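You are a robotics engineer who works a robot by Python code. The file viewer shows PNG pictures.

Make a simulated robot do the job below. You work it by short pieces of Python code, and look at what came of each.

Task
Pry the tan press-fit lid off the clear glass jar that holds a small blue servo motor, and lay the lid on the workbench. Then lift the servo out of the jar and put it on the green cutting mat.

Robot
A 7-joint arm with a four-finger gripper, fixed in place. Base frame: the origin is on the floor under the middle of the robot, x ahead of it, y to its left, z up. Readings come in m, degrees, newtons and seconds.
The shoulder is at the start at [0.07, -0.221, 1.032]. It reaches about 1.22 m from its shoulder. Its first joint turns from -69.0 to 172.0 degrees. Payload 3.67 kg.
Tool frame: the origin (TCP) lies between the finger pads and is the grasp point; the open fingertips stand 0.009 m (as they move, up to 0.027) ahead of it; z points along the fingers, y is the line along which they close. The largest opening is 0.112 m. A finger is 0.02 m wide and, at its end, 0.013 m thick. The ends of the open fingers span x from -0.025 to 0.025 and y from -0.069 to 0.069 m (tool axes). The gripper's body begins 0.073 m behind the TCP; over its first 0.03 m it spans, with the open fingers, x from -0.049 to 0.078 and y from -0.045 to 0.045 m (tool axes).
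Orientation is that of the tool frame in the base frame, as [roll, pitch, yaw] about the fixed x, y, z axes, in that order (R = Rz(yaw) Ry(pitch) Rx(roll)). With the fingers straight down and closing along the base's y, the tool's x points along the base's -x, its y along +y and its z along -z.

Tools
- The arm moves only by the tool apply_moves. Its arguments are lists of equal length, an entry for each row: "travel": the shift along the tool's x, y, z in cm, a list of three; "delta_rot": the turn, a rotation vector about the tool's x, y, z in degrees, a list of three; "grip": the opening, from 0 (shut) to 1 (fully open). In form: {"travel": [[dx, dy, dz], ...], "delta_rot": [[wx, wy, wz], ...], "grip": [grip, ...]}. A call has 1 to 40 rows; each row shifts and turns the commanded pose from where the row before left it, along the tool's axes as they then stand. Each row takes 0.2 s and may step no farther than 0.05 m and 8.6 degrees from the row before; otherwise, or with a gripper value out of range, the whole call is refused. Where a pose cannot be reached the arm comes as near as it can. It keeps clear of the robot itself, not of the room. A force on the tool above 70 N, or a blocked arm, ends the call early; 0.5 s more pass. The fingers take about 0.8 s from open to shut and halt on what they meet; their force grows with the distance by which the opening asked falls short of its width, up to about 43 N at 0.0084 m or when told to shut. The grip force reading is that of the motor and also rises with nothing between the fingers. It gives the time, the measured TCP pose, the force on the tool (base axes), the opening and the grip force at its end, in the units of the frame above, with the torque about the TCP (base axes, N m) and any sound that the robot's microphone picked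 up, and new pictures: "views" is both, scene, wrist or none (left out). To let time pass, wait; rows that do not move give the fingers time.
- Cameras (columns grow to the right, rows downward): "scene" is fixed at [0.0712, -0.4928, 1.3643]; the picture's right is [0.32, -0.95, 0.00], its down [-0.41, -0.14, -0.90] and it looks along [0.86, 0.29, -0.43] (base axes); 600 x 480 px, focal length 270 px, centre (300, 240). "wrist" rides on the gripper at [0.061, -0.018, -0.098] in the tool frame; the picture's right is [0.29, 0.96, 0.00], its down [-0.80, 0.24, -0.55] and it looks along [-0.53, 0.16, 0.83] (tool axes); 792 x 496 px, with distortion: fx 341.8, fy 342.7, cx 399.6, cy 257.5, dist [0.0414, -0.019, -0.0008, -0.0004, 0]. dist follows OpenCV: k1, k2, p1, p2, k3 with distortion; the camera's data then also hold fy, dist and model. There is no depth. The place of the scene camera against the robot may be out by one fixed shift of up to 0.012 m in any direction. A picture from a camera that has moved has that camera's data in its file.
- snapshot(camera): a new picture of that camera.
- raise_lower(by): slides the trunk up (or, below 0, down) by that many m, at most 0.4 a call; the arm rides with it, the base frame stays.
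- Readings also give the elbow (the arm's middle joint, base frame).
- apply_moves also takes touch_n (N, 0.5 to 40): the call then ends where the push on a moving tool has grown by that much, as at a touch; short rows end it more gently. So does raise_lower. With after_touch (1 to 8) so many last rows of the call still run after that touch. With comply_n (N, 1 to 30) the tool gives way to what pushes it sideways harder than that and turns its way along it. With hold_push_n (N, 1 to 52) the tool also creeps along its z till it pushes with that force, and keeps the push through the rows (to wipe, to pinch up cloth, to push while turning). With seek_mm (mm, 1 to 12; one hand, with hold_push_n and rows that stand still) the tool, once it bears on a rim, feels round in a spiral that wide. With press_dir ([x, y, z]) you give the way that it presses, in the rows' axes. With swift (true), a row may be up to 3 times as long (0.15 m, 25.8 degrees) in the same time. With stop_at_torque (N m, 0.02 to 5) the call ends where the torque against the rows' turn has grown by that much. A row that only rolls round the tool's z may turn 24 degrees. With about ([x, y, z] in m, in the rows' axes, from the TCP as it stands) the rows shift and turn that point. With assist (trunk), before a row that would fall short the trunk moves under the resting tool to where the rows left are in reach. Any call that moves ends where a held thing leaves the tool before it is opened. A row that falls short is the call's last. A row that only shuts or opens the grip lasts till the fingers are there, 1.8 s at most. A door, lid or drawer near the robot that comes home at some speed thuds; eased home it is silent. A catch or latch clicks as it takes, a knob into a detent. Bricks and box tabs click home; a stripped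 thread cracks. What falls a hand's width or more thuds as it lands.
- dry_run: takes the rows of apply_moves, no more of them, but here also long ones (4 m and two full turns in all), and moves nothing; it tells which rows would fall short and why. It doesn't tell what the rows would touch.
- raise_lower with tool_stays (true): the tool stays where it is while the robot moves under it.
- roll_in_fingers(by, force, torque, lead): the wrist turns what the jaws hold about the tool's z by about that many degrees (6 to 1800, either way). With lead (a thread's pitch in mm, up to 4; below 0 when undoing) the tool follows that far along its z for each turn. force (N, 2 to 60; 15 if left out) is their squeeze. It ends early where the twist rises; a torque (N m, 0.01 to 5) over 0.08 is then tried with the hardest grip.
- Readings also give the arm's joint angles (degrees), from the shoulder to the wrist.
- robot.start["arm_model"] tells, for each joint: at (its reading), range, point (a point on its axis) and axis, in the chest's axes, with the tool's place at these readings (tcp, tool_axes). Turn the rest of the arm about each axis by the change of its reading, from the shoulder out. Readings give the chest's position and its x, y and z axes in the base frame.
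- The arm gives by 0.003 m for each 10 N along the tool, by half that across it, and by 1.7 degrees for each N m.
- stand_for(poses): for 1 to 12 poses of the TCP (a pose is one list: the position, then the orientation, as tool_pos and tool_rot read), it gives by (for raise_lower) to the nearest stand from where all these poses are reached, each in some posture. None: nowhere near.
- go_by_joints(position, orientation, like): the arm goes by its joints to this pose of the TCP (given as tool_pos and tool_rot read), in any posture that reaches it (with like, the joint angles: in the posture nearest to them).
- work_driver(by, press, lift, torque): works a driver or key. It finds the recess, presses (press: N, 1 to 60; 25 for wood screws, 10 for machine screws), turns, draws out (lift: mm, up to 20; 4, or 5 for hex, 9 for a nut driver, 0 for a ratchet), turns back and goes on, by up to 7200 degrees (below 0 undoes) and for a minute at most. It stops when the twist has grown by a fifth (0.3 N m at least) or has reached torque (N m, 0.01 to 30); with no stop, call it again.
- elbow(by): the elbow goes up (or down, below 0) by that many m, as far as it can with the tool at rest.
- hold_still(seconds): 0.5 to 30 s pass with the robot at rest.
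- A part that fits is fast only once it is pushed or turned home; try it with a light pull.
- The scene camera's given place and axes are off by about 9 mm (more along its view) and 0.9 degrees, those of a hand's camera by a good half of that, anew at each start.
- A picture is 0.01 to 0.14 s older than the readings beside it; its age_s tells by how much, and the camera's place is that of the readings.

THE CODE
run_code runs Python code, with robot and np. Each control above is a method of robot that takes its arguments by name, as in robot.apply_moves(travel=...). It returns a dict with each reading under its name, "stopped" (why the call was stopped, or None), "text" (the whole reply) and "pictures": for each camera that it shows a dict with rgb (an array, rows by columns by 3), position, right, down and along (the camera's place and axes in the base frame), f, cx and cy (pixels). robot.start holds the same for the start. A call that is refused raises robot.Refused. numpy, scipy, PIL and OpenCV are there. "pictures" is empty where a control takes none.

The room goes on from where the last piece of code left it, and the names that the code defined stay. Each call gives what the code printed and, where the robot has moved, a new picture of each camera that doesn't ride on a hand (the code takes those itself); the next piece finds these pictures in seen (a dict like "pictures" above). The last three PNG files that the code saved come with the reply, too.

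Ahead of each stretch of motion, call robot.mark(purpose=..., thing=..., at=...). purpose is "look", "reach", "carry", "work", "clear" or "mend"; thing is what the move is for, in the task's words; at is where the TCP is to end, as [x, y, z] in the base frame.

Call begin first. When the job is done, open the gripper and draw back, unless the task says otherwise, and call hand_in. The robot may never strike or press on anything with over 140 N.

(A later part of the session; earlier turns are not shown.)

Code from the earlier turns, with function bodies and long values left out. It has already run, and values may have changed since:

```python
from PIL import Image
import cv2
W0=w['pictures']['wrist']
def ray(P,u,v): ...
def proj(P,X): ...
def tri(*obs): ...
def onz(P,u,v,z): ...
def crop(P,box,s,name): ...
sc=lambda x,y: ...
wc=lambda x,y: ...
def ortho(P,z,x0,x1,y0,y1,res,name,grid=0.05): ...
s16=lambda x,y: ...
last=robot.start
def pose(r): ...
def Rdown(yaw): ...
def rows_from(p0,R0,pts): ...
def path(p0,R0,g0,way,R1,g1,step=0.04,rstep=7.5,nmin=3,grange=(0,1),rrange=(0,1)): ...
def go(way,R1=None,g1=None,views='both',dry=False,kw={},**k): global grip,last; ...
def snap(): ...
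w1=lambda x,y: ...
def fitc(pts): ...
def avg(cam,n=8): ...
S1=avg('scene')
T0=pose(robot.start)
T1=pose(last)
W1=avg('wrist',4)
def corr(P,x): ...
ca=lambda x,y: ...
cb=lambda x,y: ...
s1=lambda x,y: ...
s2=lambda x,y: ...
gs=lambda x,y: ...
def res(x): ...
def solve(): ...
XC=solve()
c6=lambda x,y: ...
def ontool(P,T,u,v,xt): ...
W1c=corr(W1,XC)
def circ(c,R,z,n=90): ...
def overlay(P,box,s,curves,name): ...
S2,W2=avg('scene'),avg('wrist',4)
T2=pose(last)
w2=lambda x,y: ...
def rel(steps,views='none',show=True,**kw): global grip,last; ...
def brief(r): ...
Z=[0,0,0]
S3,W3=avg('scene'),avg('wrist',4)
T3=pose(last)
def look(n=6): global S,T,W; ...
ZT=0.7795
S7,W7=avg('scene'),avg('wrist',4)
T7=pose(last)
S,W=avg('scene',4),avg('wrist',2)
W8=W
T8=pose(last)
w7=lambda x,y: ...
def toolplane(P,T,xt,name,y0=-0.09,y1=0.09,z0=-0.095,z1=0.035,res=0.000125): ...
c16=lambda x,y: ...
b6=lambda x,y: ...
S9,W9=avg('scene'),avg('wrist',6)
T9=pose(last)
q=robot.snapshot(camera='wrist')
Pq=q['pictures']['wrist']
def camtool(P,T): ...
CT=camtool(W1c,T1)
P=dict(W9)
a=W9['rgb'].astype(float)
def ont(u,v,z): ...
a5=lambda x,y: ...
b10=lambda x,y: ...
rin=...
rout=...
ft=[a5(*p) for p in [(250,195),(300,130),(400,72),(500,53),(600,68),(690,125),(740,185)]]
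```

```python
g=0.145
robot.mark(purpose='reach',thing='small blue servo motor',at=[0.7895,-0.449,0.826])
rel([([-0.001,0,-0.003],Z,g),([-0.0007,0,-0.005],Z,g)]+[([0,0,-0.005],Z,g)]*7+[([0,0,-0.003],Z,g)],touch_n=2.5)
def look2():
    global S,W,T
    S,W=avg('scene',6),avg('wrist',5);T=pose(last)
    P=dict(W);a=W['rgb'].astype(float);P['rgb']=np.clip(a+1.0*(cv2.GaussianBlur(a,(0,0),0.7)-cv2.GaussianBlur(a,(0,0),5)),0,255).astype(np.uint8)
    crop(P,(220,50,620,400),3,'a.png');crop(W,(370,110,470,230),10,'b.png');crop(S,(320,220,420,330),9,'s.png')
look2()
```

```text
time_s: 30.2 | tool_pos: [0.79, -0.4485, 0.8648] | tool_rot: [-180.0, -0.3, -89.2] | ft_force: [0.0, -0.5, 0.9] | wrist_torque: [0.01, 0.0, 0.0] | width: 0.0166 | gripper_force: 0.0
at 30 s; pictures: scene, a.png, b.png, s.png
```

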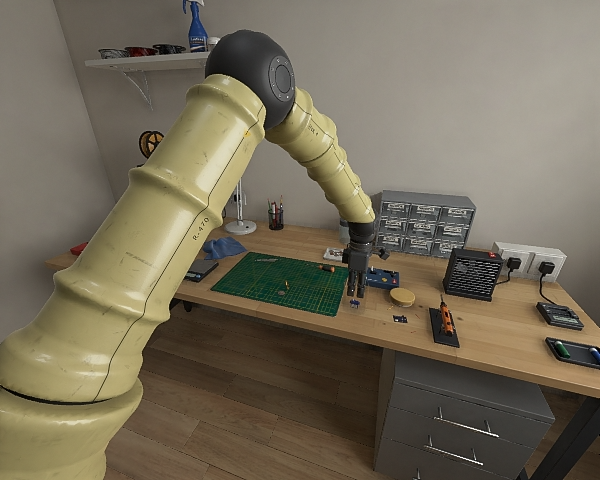

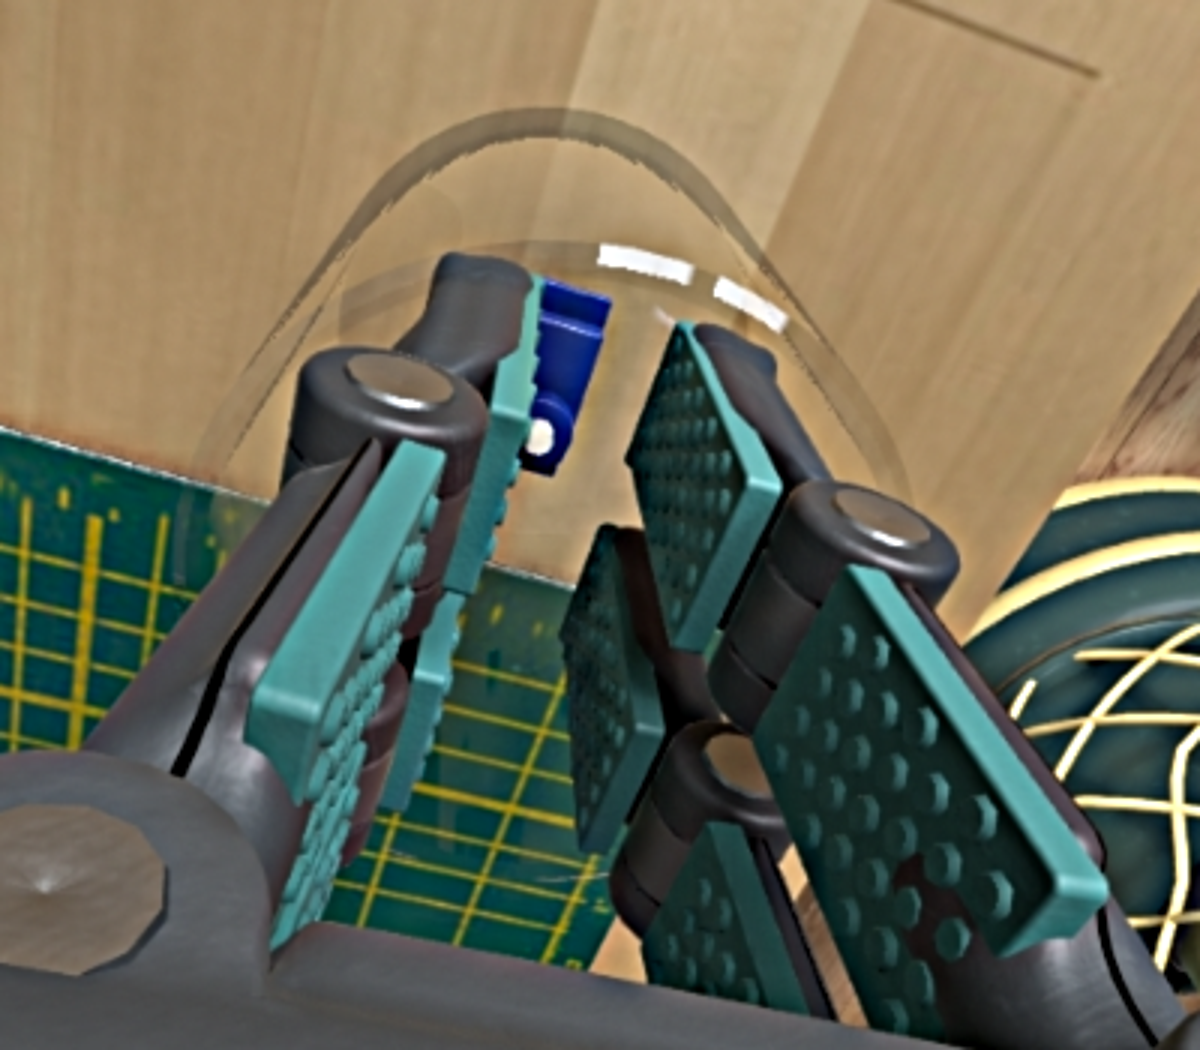

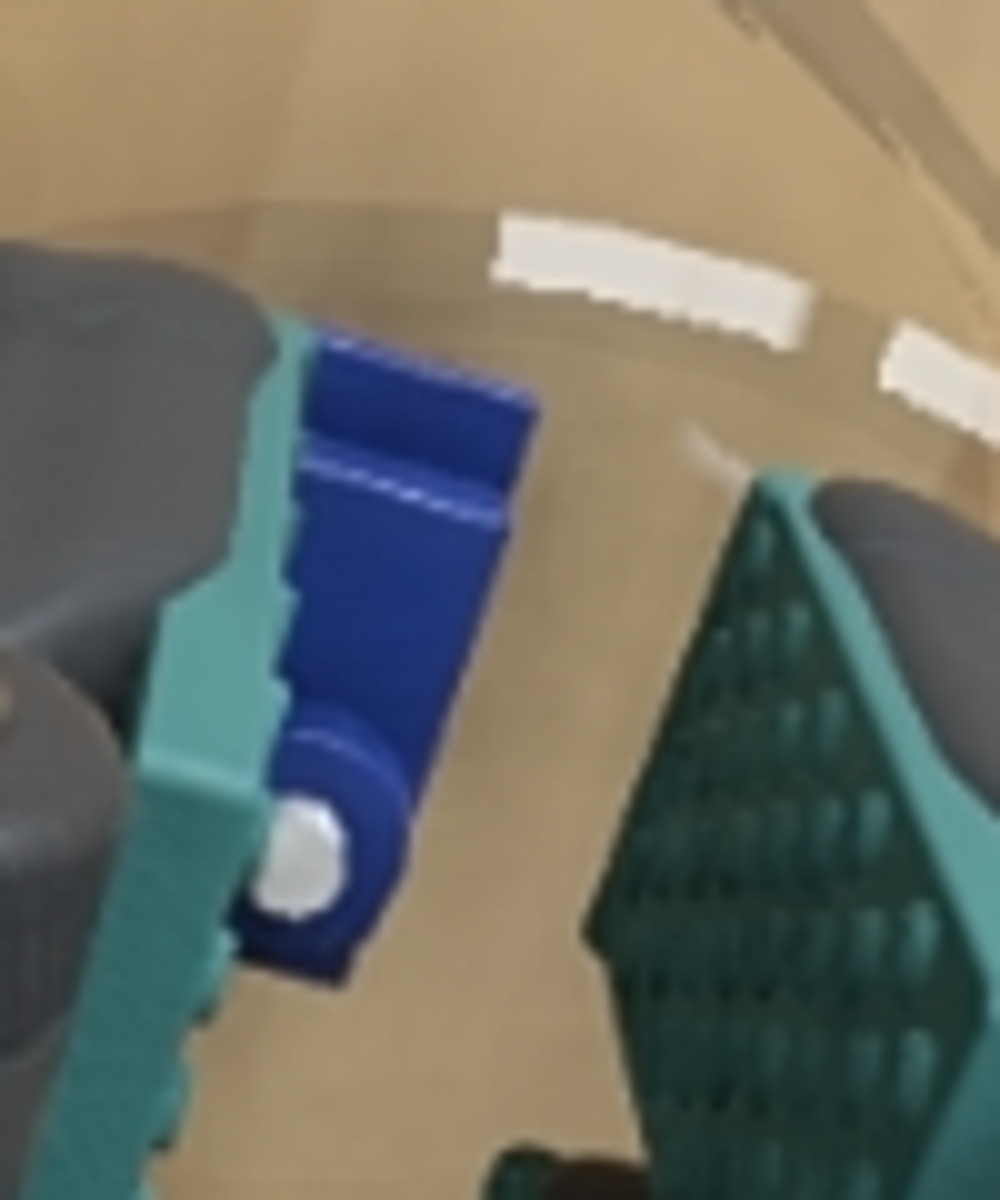

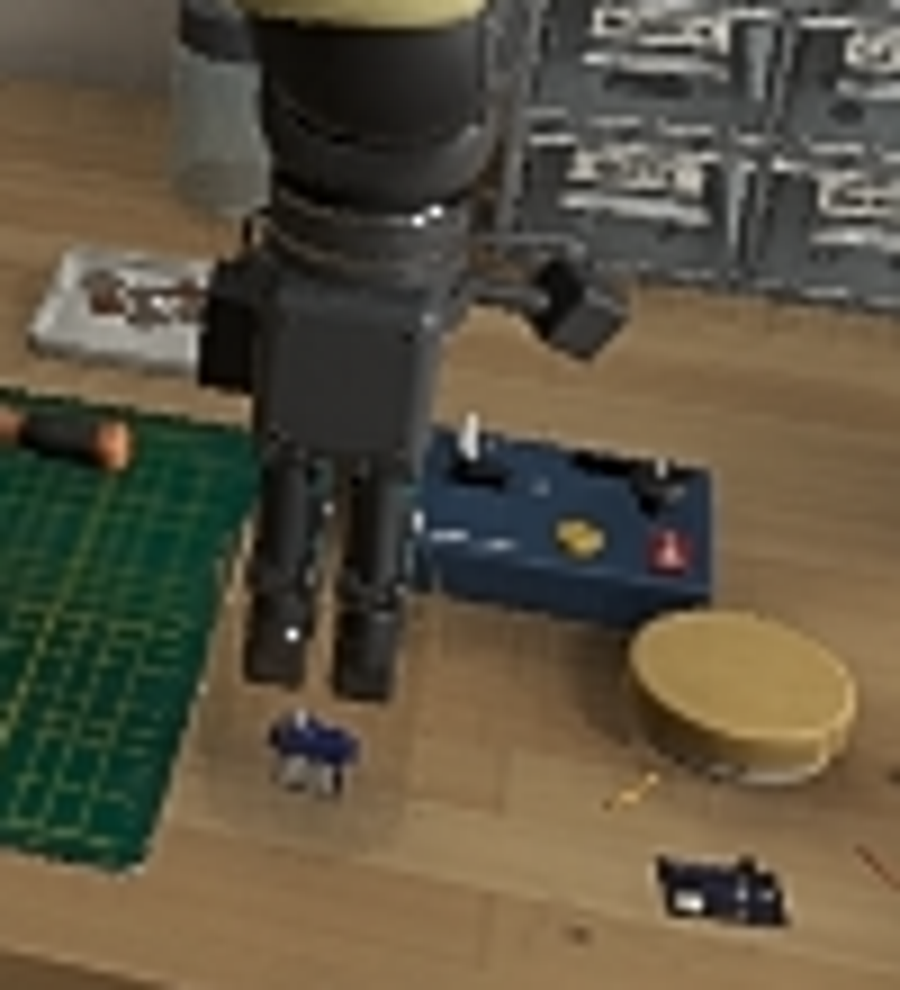

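```python
a3=lambda x,y:(220+x/3-.5,50+y/3-.5);b10=lambda x,y:(370+x/10-.5,110+y/10-.5)
rout=[a3(*p) for p in [(345,293),(430,255),(520,240),(600,243),(693,265),(785,315),(850,385),(910,490),(205,440),(175,540)]]
for z in (-0.011,-0.009,-0.007):print(z,fitc([ont(u,v,z) for u,v in rout]),fitc([ont(u,v,z) for u,v in rout+[a3(560,880),a3(410,858)]]))
for z in (0.062,0.064,0.066):
    E=np.array([ont(*b10(*p),z) for p in [(320,325),(541,400),(345,990)]]);print(E,np.linalg.norm(E[1]-E[2]),ont(*b10(295,868),z-0.012))
```

```text
-0.011 (array([ 0.0008, -0.0018]), np.float64(0.03858235468821256), np.float64(0.00020214735772328617)) (array([ 0.0001, -0.0015]), np.float64(0.03916263938759439), np.float64(0.0002615680040420278))
-0.009 (array([-0.0005, -0.0014]), np.float64(0.03942320688891767), np.float64(0.00020655289626498552)) (array([-0.0012, -0.0011]), np.float64(0.04001613813800995), np.float64(0.0002672685382268944))
-0.007 (array([-0.0017, -0.001 ]), np.float64(0.04026405908962276), np.float64(0.00021095843480668086)) (array([-0.0024, -0.0007]), np.float64(0.040869636888425494), np.float64(0.00027296907241176015))
[[ 0.0162 -0.0058  0.062 ]
 [ 0.016   0.0053  0.062 ]
 [-0.016   0.0057  0.062 ]] 0.03197492218671633 [-0.0052 -0.0005  0.05  ]
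[[ 0.0157 -0.0056  0.064 ]
 [ 0.0155  0.0056  0.064 ]
 [-0.0169  0.006   0.064 ]] 0.0323630388432636 [-0.0061 -0.0002  0.052 ]
[[ 0.0152 -0.0054  0.066 ]
 [ 0.015   0.0059  0.066 ]
 [-0.0178  0.0063  0.066 ]] 0.03275115549981086 [-0.0069  0.      0.054 ]
at 30 s; pictures: none, as the robot has not moved
```

```python
rel([([0,0.001,-0.003],Z,g)]+[([0,0,-0.0022],Z,g)]*17,touch_n=2.5)
look2()
```

```text
time_s: 34.2 | tool_pos: [0.7898, -0.4483, 0.8227] | tool_rot: [-180.0, -0.3, -89.2] | ft_force: [-0.2, -0.3, -0.1] | wrist_torque: [-0.01, 0.02, 0.01] | width: 0.0166 | gripper_force: 0.0
at 34 s; pictures: scene, a.png, b.png, s.png
```

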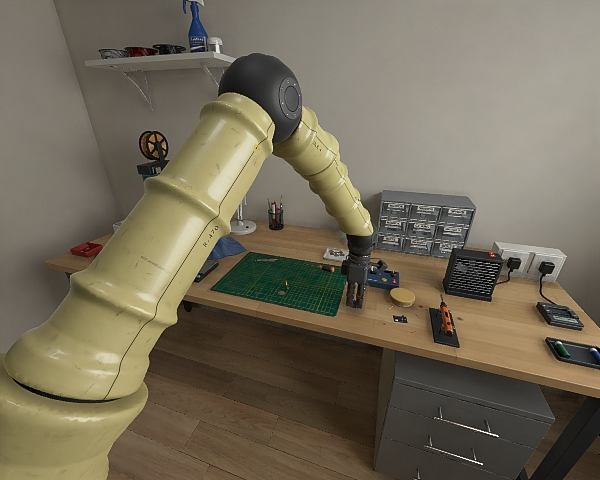

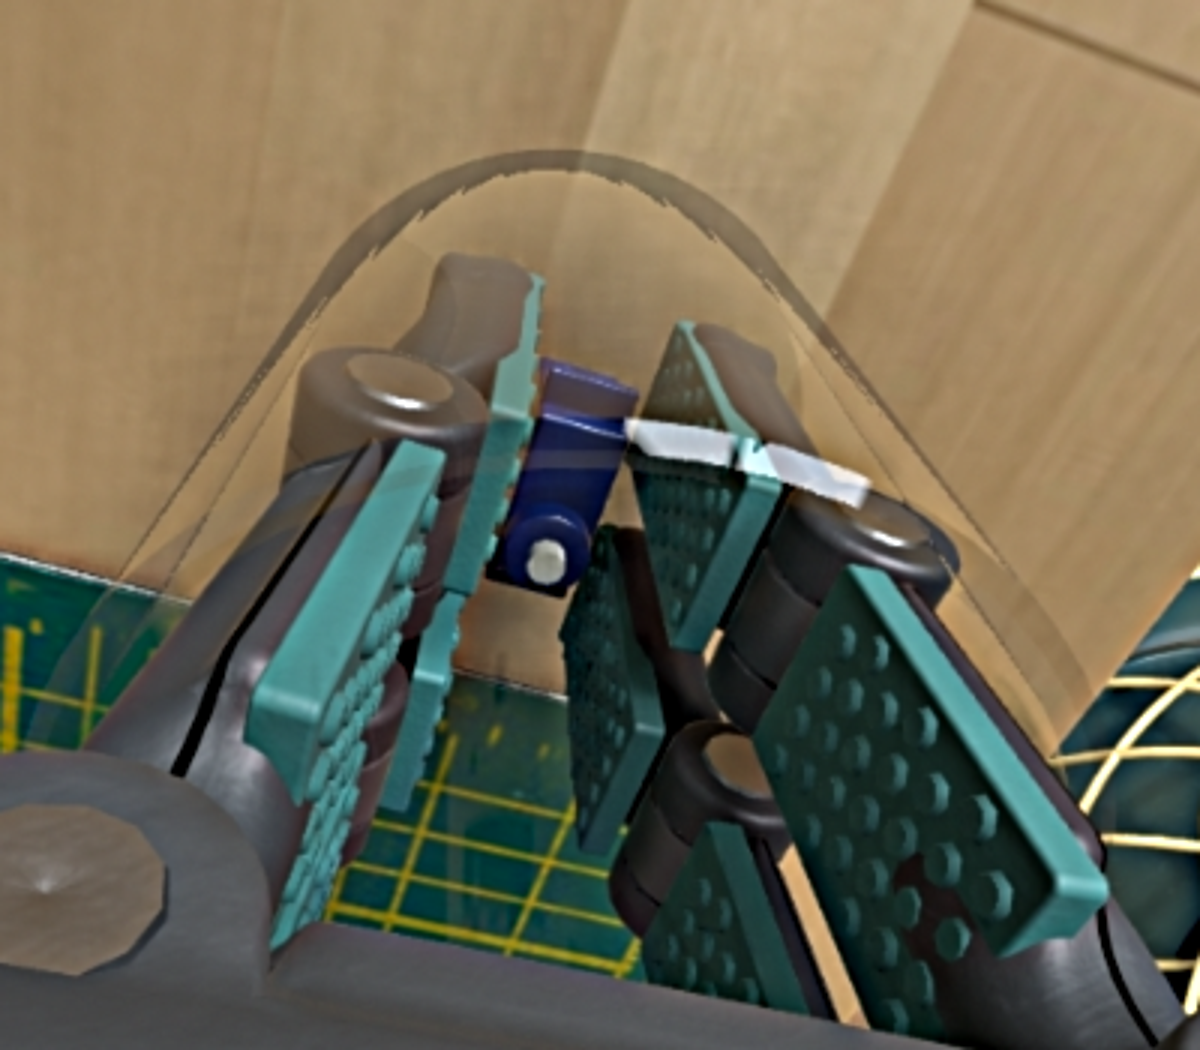

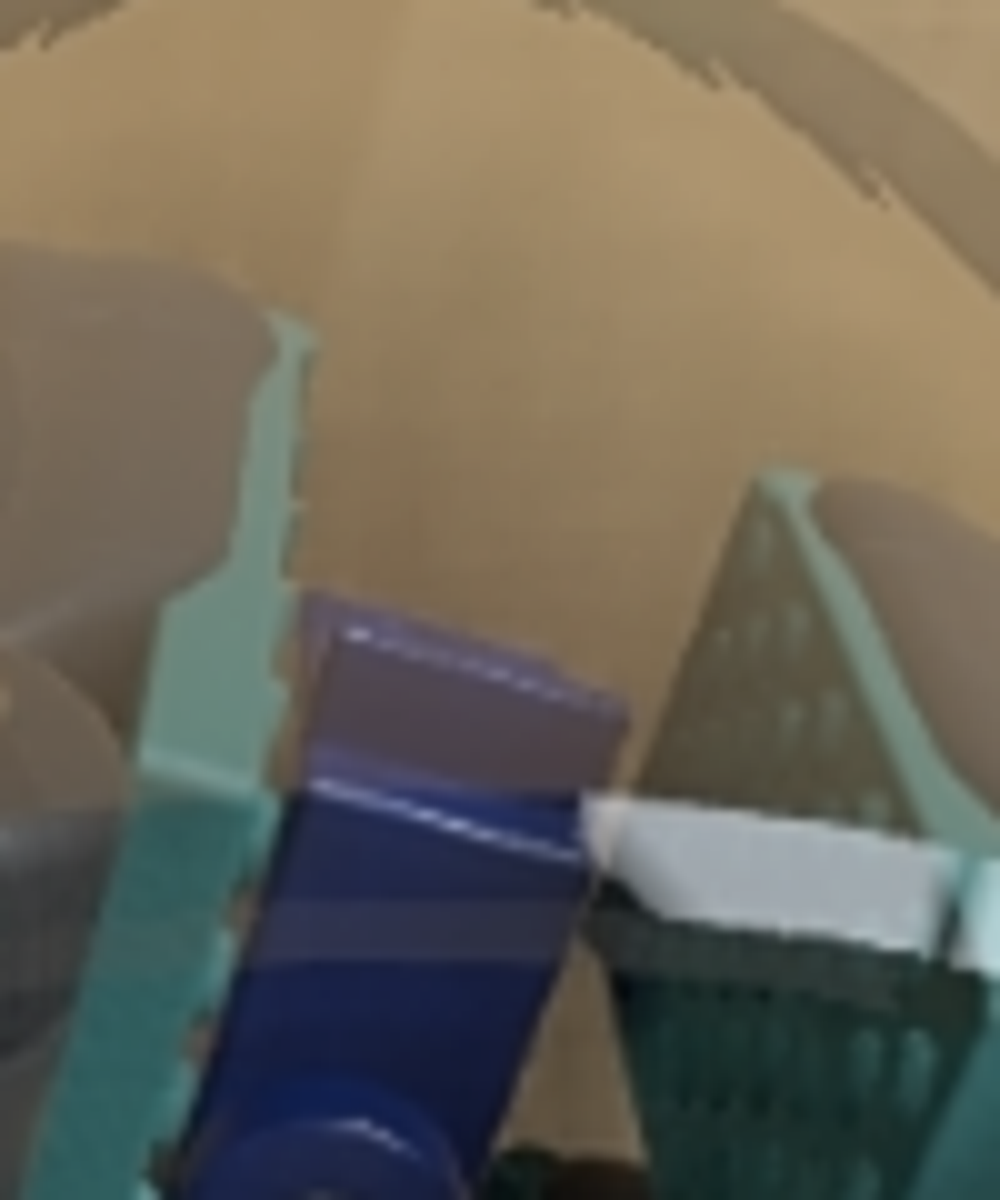

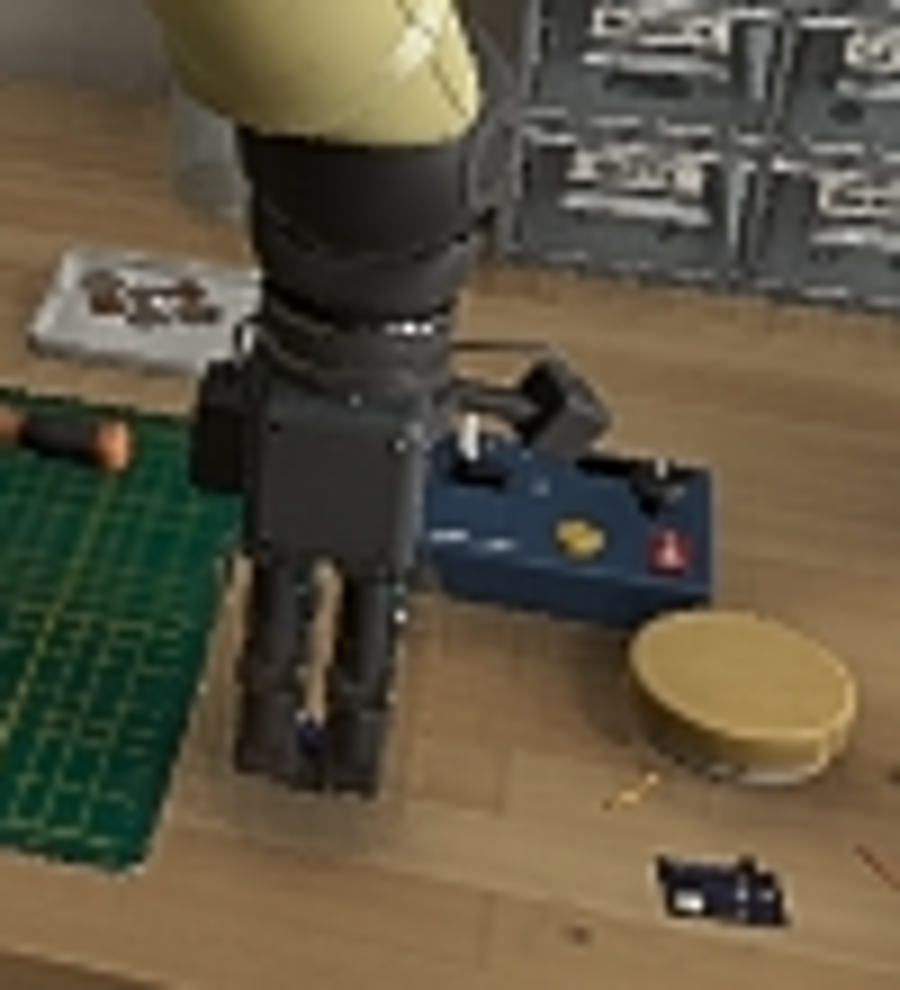

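```python
g=0.07
rel([(Z,Z,g),(Z,Z,g)])
look2();Tg=pose(last)
ortho(corr(W7,XC),ZT+.003,0.70,1.05,-0.5,-0.1,0.0005,'b.png')
```

```text
time_s: 35.0 | tool_pos: [0.7898, -0.448, 0.8232] | tool_rot: [-179.9, -0.3, -89.2] | ft_force: [-0.3, -0.3, 0.7] | mean force: [-0.55, 0.21, 0.01] | wrist_torque: [0.03, 0.0, -0.01] | width: 0.012 | gripper_force: 18.2
at 35 s; pictures: scene, a.png, s.png, b.png
```

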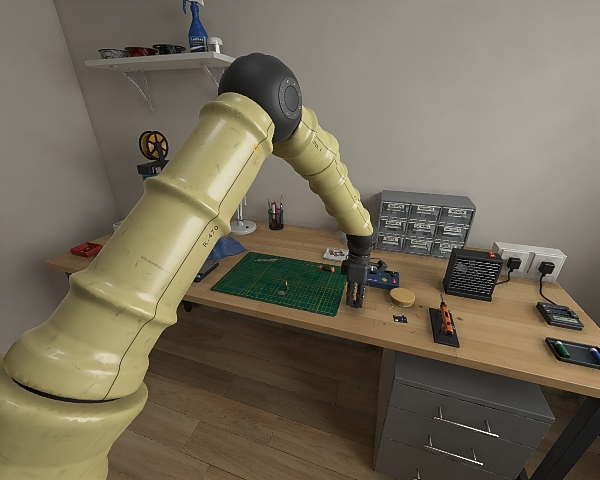

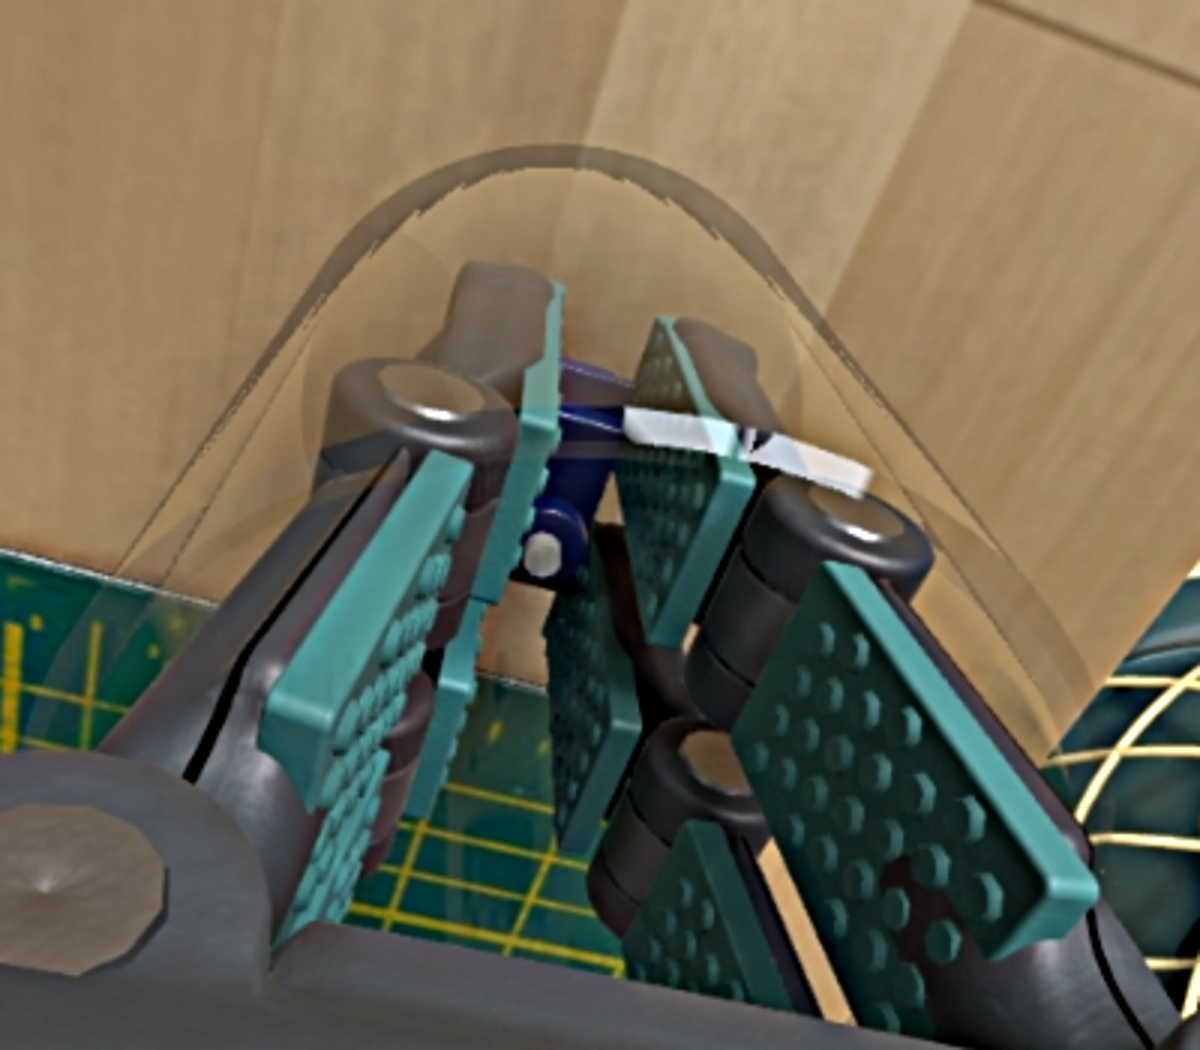

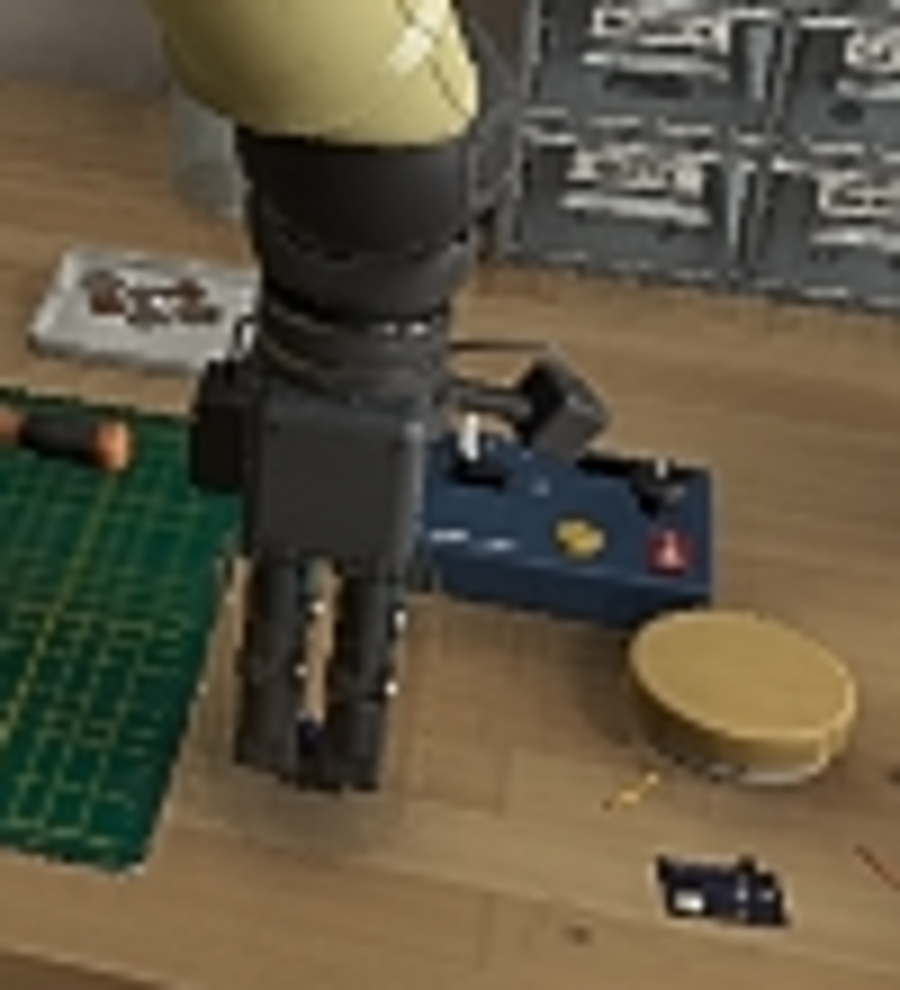

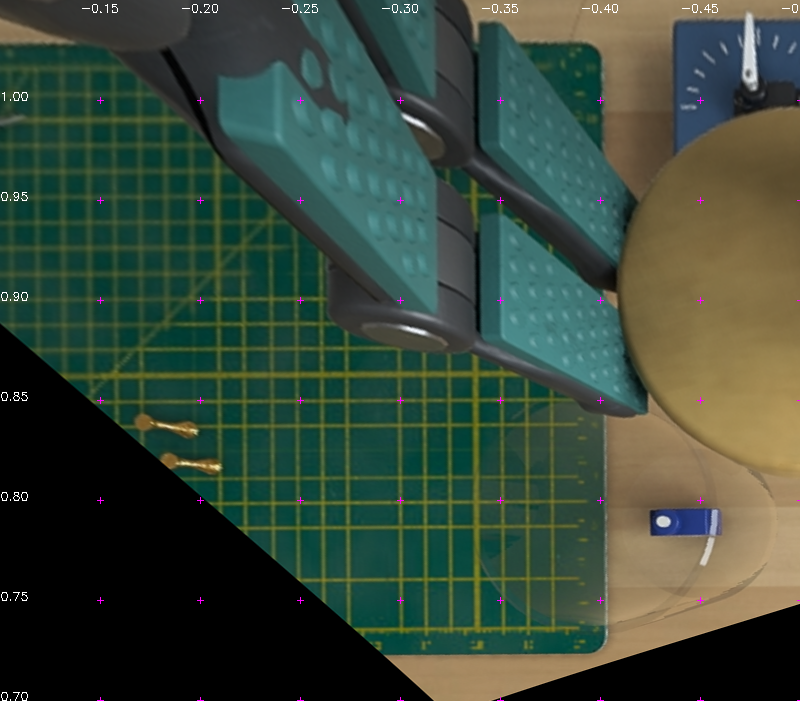

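```python
robot.mark(purpose='carry',thing='small blue servo motor',at=[0.85,-0.295,0.822])
r=rel([([0,0,d],Z,g) for d in (0.003,0.006,0.009,0.011,0.012,0.013,0.014,0.014,0.012,0.008)])
if r['stopped'] is None and r['ft_force'][2]>-1.6 and r['width']>0.0105:
    p=pose(last)[0]
    r=go([[p[0],p[1],0.94],[0.85,-0.295,0.925],[0.85,-0.295,0.832]],Rdown(91),step=0.035,views='wrist')
S,W=avg('scene',4),avg('wrist',2)
crop(W,(0,0,792,496),2,'w.png');crop(S,(270,220,430,330),7,'s.png')
```

```text
time_s: 37.5 | tool_pos: [0.7889, -0.4485, 0.9253] | tool_rot: [-179.8, -0.3, -89.2] | ft_force: [0.1, 0.2, 0.5] | wrist_torque: [-0.03, 0.0, 0.01] | width: 0.012 | gripper_force: 18.1
time_s: 40.1
tool_pos: [0.8506, -0.2928, 0.8333]
tool_rot: [-179.9, 0.1, -89.1]
ft_force: [-0.7, 0.6, 0.2]
wrist_torque: [-0.02, -0.01, 0.01]
width: 0.012
gripper_force: 18.1
joint angles: [132.0, -1.3, -9.7, 85.7, 11.3, -47.1, -104.1]
elbow: [0.4802, -0.2126, 1.3541]
joints allow a turn about the tool's z of: [120.0, -110.0]
trunk travel left (down, up): [-0.481, 0.359]
chest position: [0.0006, -0.0009, 1.0328]
chest axes: [[1.0, 0.0001, -0.0002], [-0.0001, 1.0, 0.0003], [0.0002, -0.0003, 1.0]]
at 40 s; pictures: scene, w.png, s.png
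```

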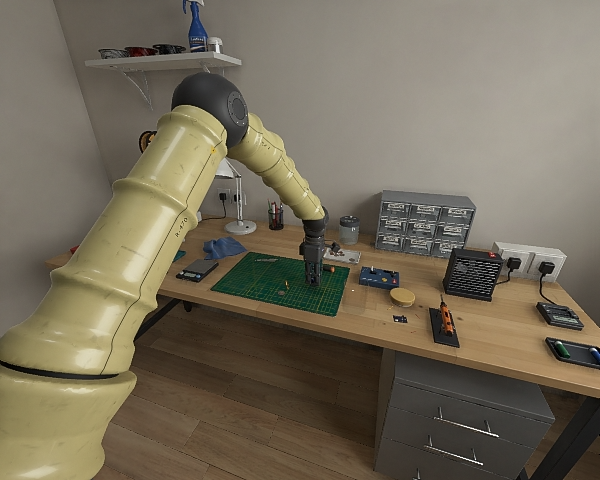

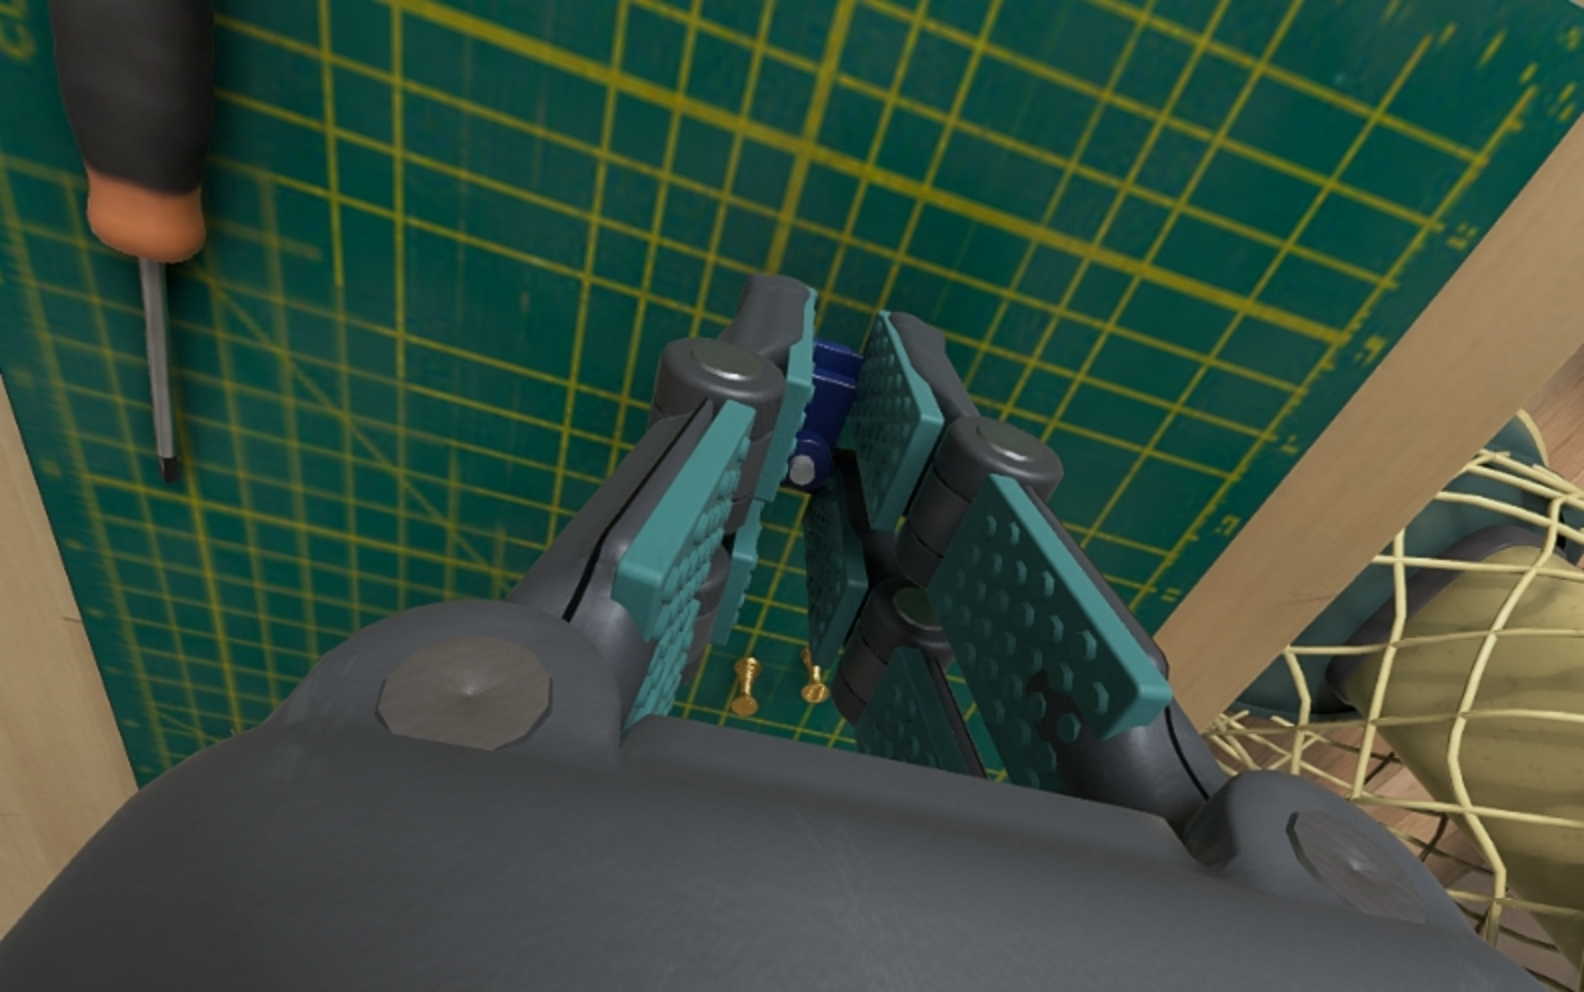

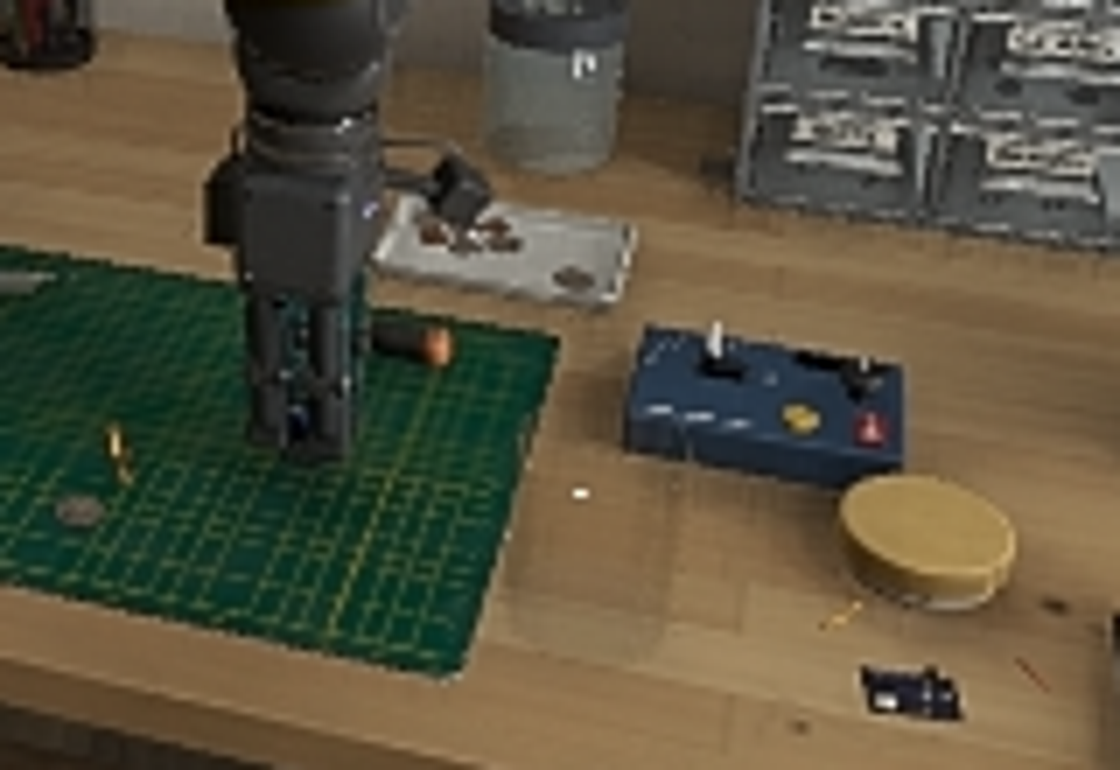

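```python
r=rel([([0,0,-0.0015],Z,g)]*12,touch_n=2.0)
S,W=avg('scene',3),avg('wrist',2)
crop(W,(300,100,520,320),4,'w.png')
```

```text
time_s: 42.4 | tool_pos: [0.8515, -0.2939, 0.8212] | tool_rot: [-179.9, 0.1, -89.1] | ft_force: [-0.6, -0.8, 1.4] | wrist_torque: [-0.03, 0.03, 0.01] | width: 0.012 | gripper_force: 18.0 | stopped in row 9: the force on the tool changed by as much as was asked; the commanded pose now lies on the row's line, as far along as the tool got
at 42 s; pictures: scene, w.png
```

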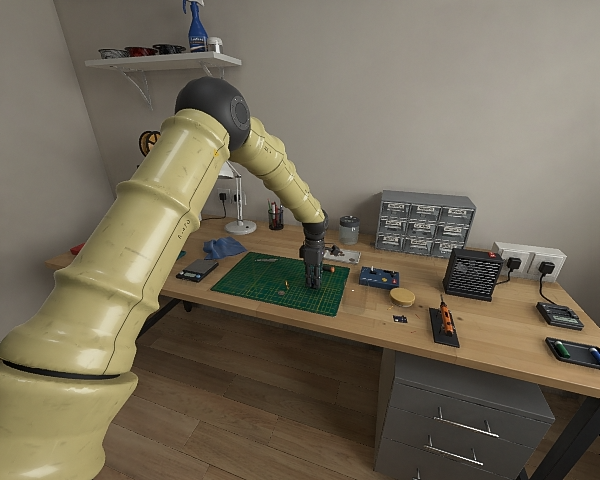

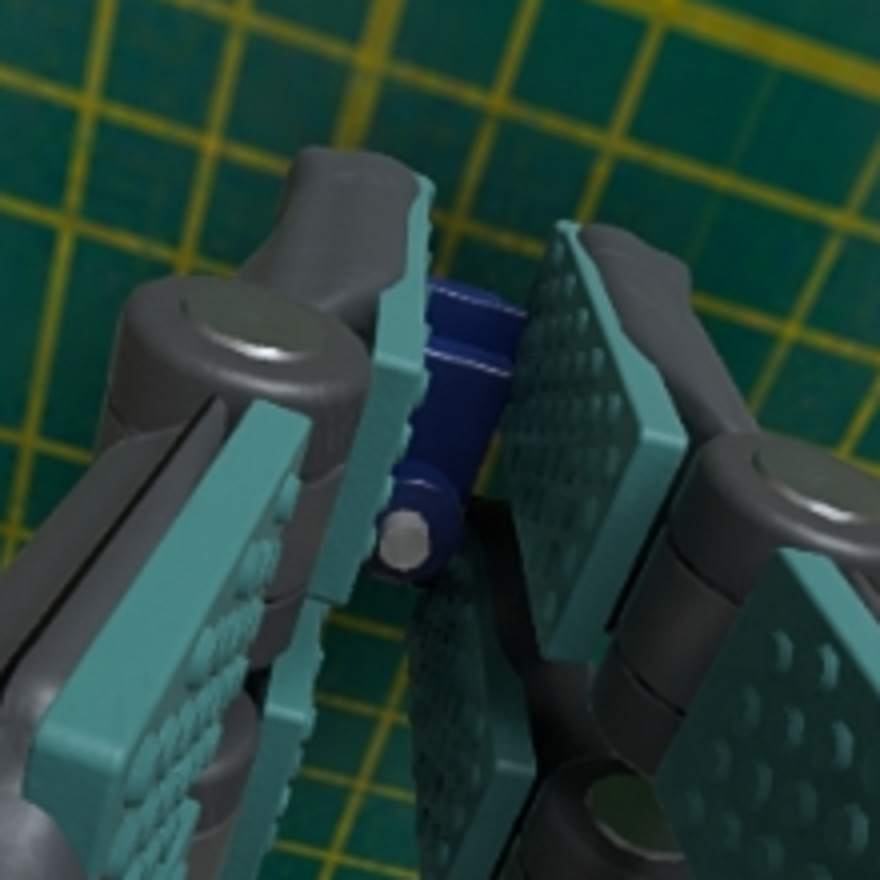

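```python
robot.mark(purpose='clear',thing='small blue servo motor',at=[0.82,-0.294,0.98])
rel([(Z,Z,0.25),([0,0,0.006],Z,0.35),([0,0,0.018],Z,0.5),([0,0,0.03],Z,0.7),([-0.006,0,0.035],Z,0.9),([-0.01,0,0.035],Z,1),([-0.01,0,0.025],Z,1),([-0.005,0,0.01],Z,1)])
S,W=avg('scene',6),avg('wrist',3)
crop(W,(0,0,792,496),2,'w.png')
Image.fromarray(np.vstack([S1['rgb'][235:350,200:480],S['rgb'][235:350,200:480]])).resize((1400,1150),Image.BICUBIC).save('s.png')
```

```text
time_s: 44.7 | tool_pos: [0.8196, -0.2934, 0.9804] | tool_rot: [179.9, 0.1, -89.2] | ft_force: [0.3, -1.0, -0.2] | wrist_torque: [0.0, 0.0, 0.01] | width: 0.1118 | gripper_force: 0.1
at 45 s; pictures: scene, w.png, s.png
```

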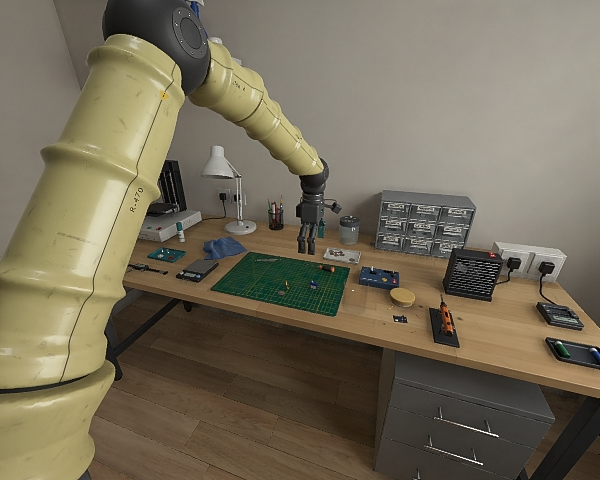

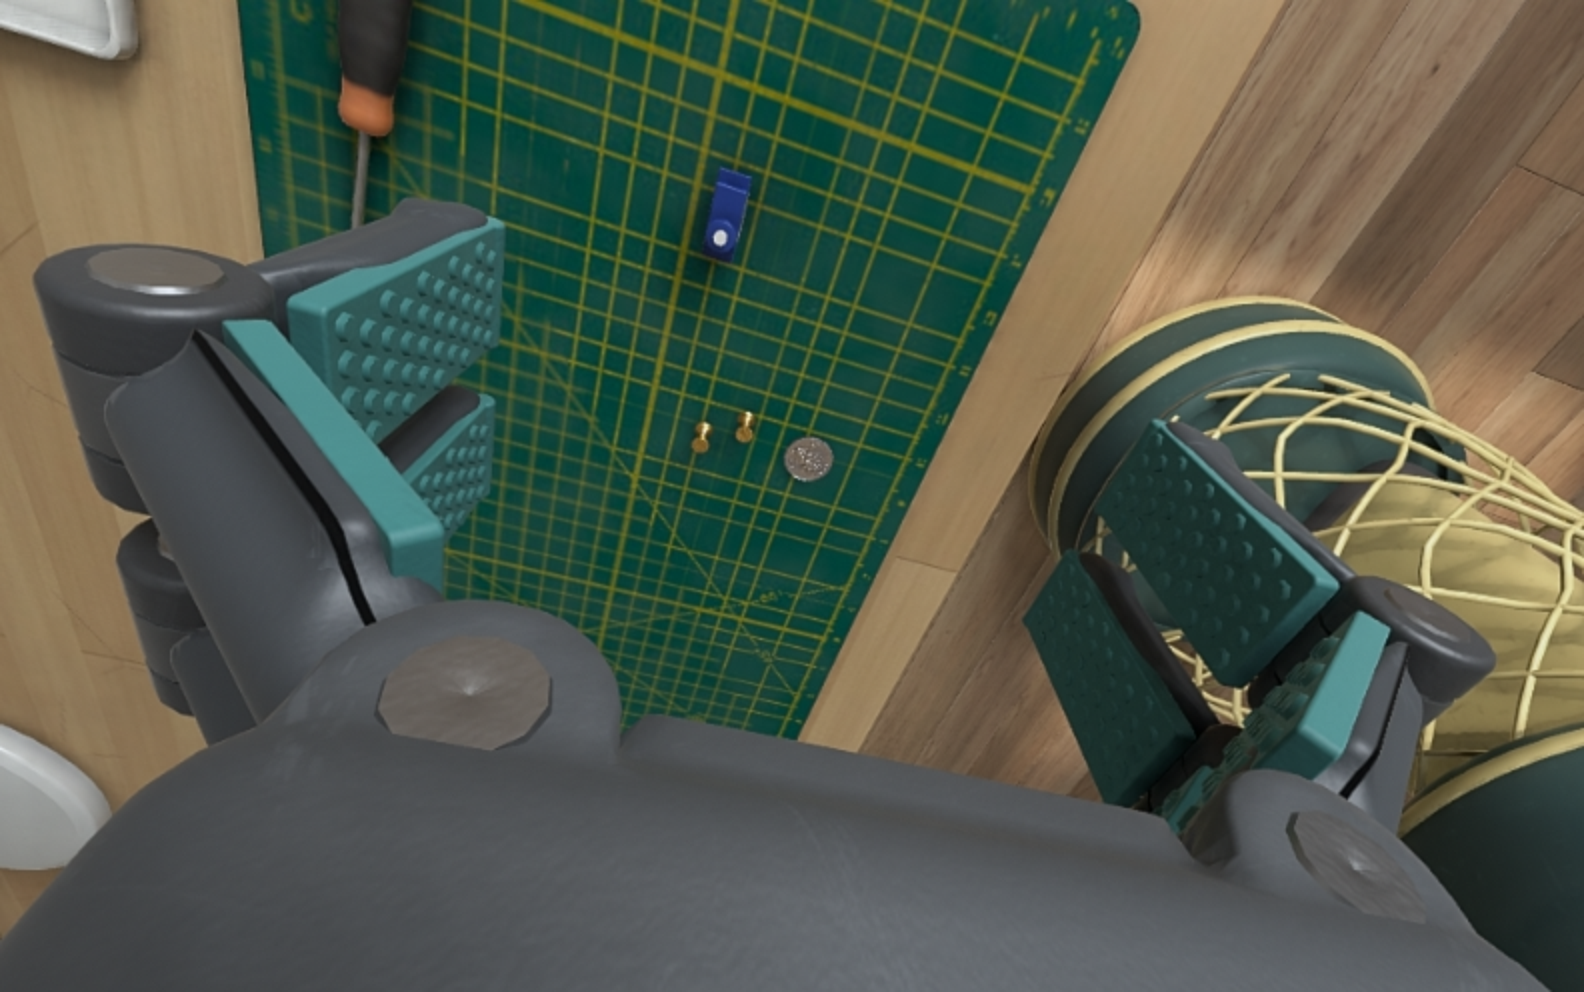

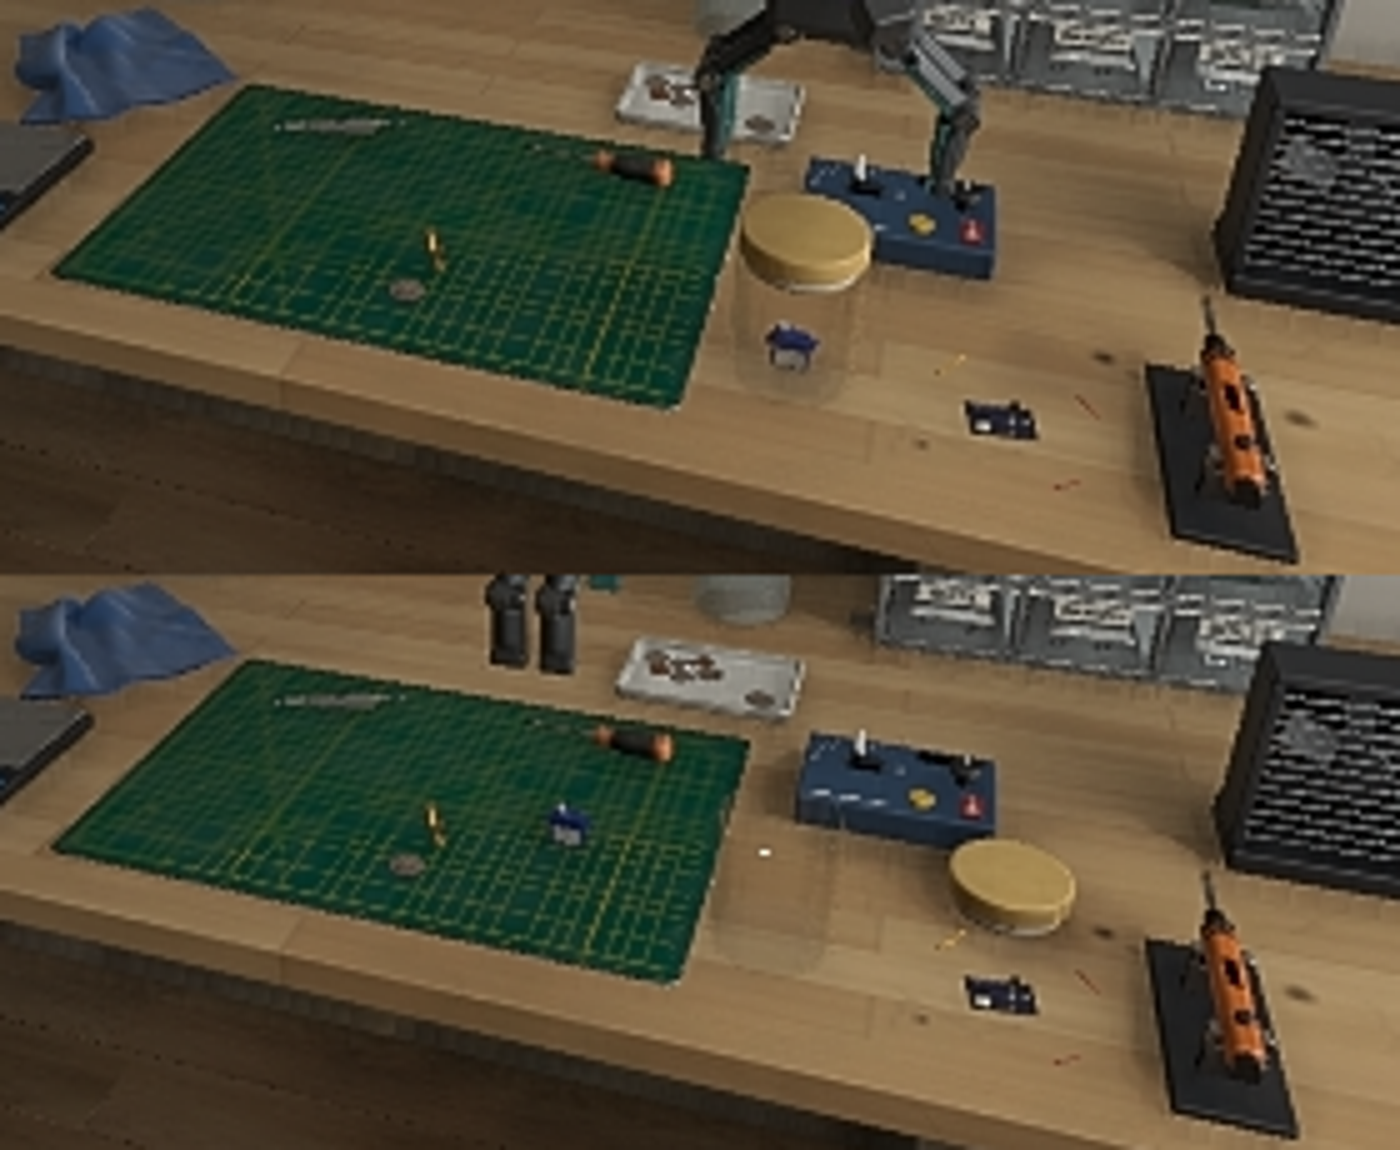

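Request:
hand_in()

```text
Handed in.
```

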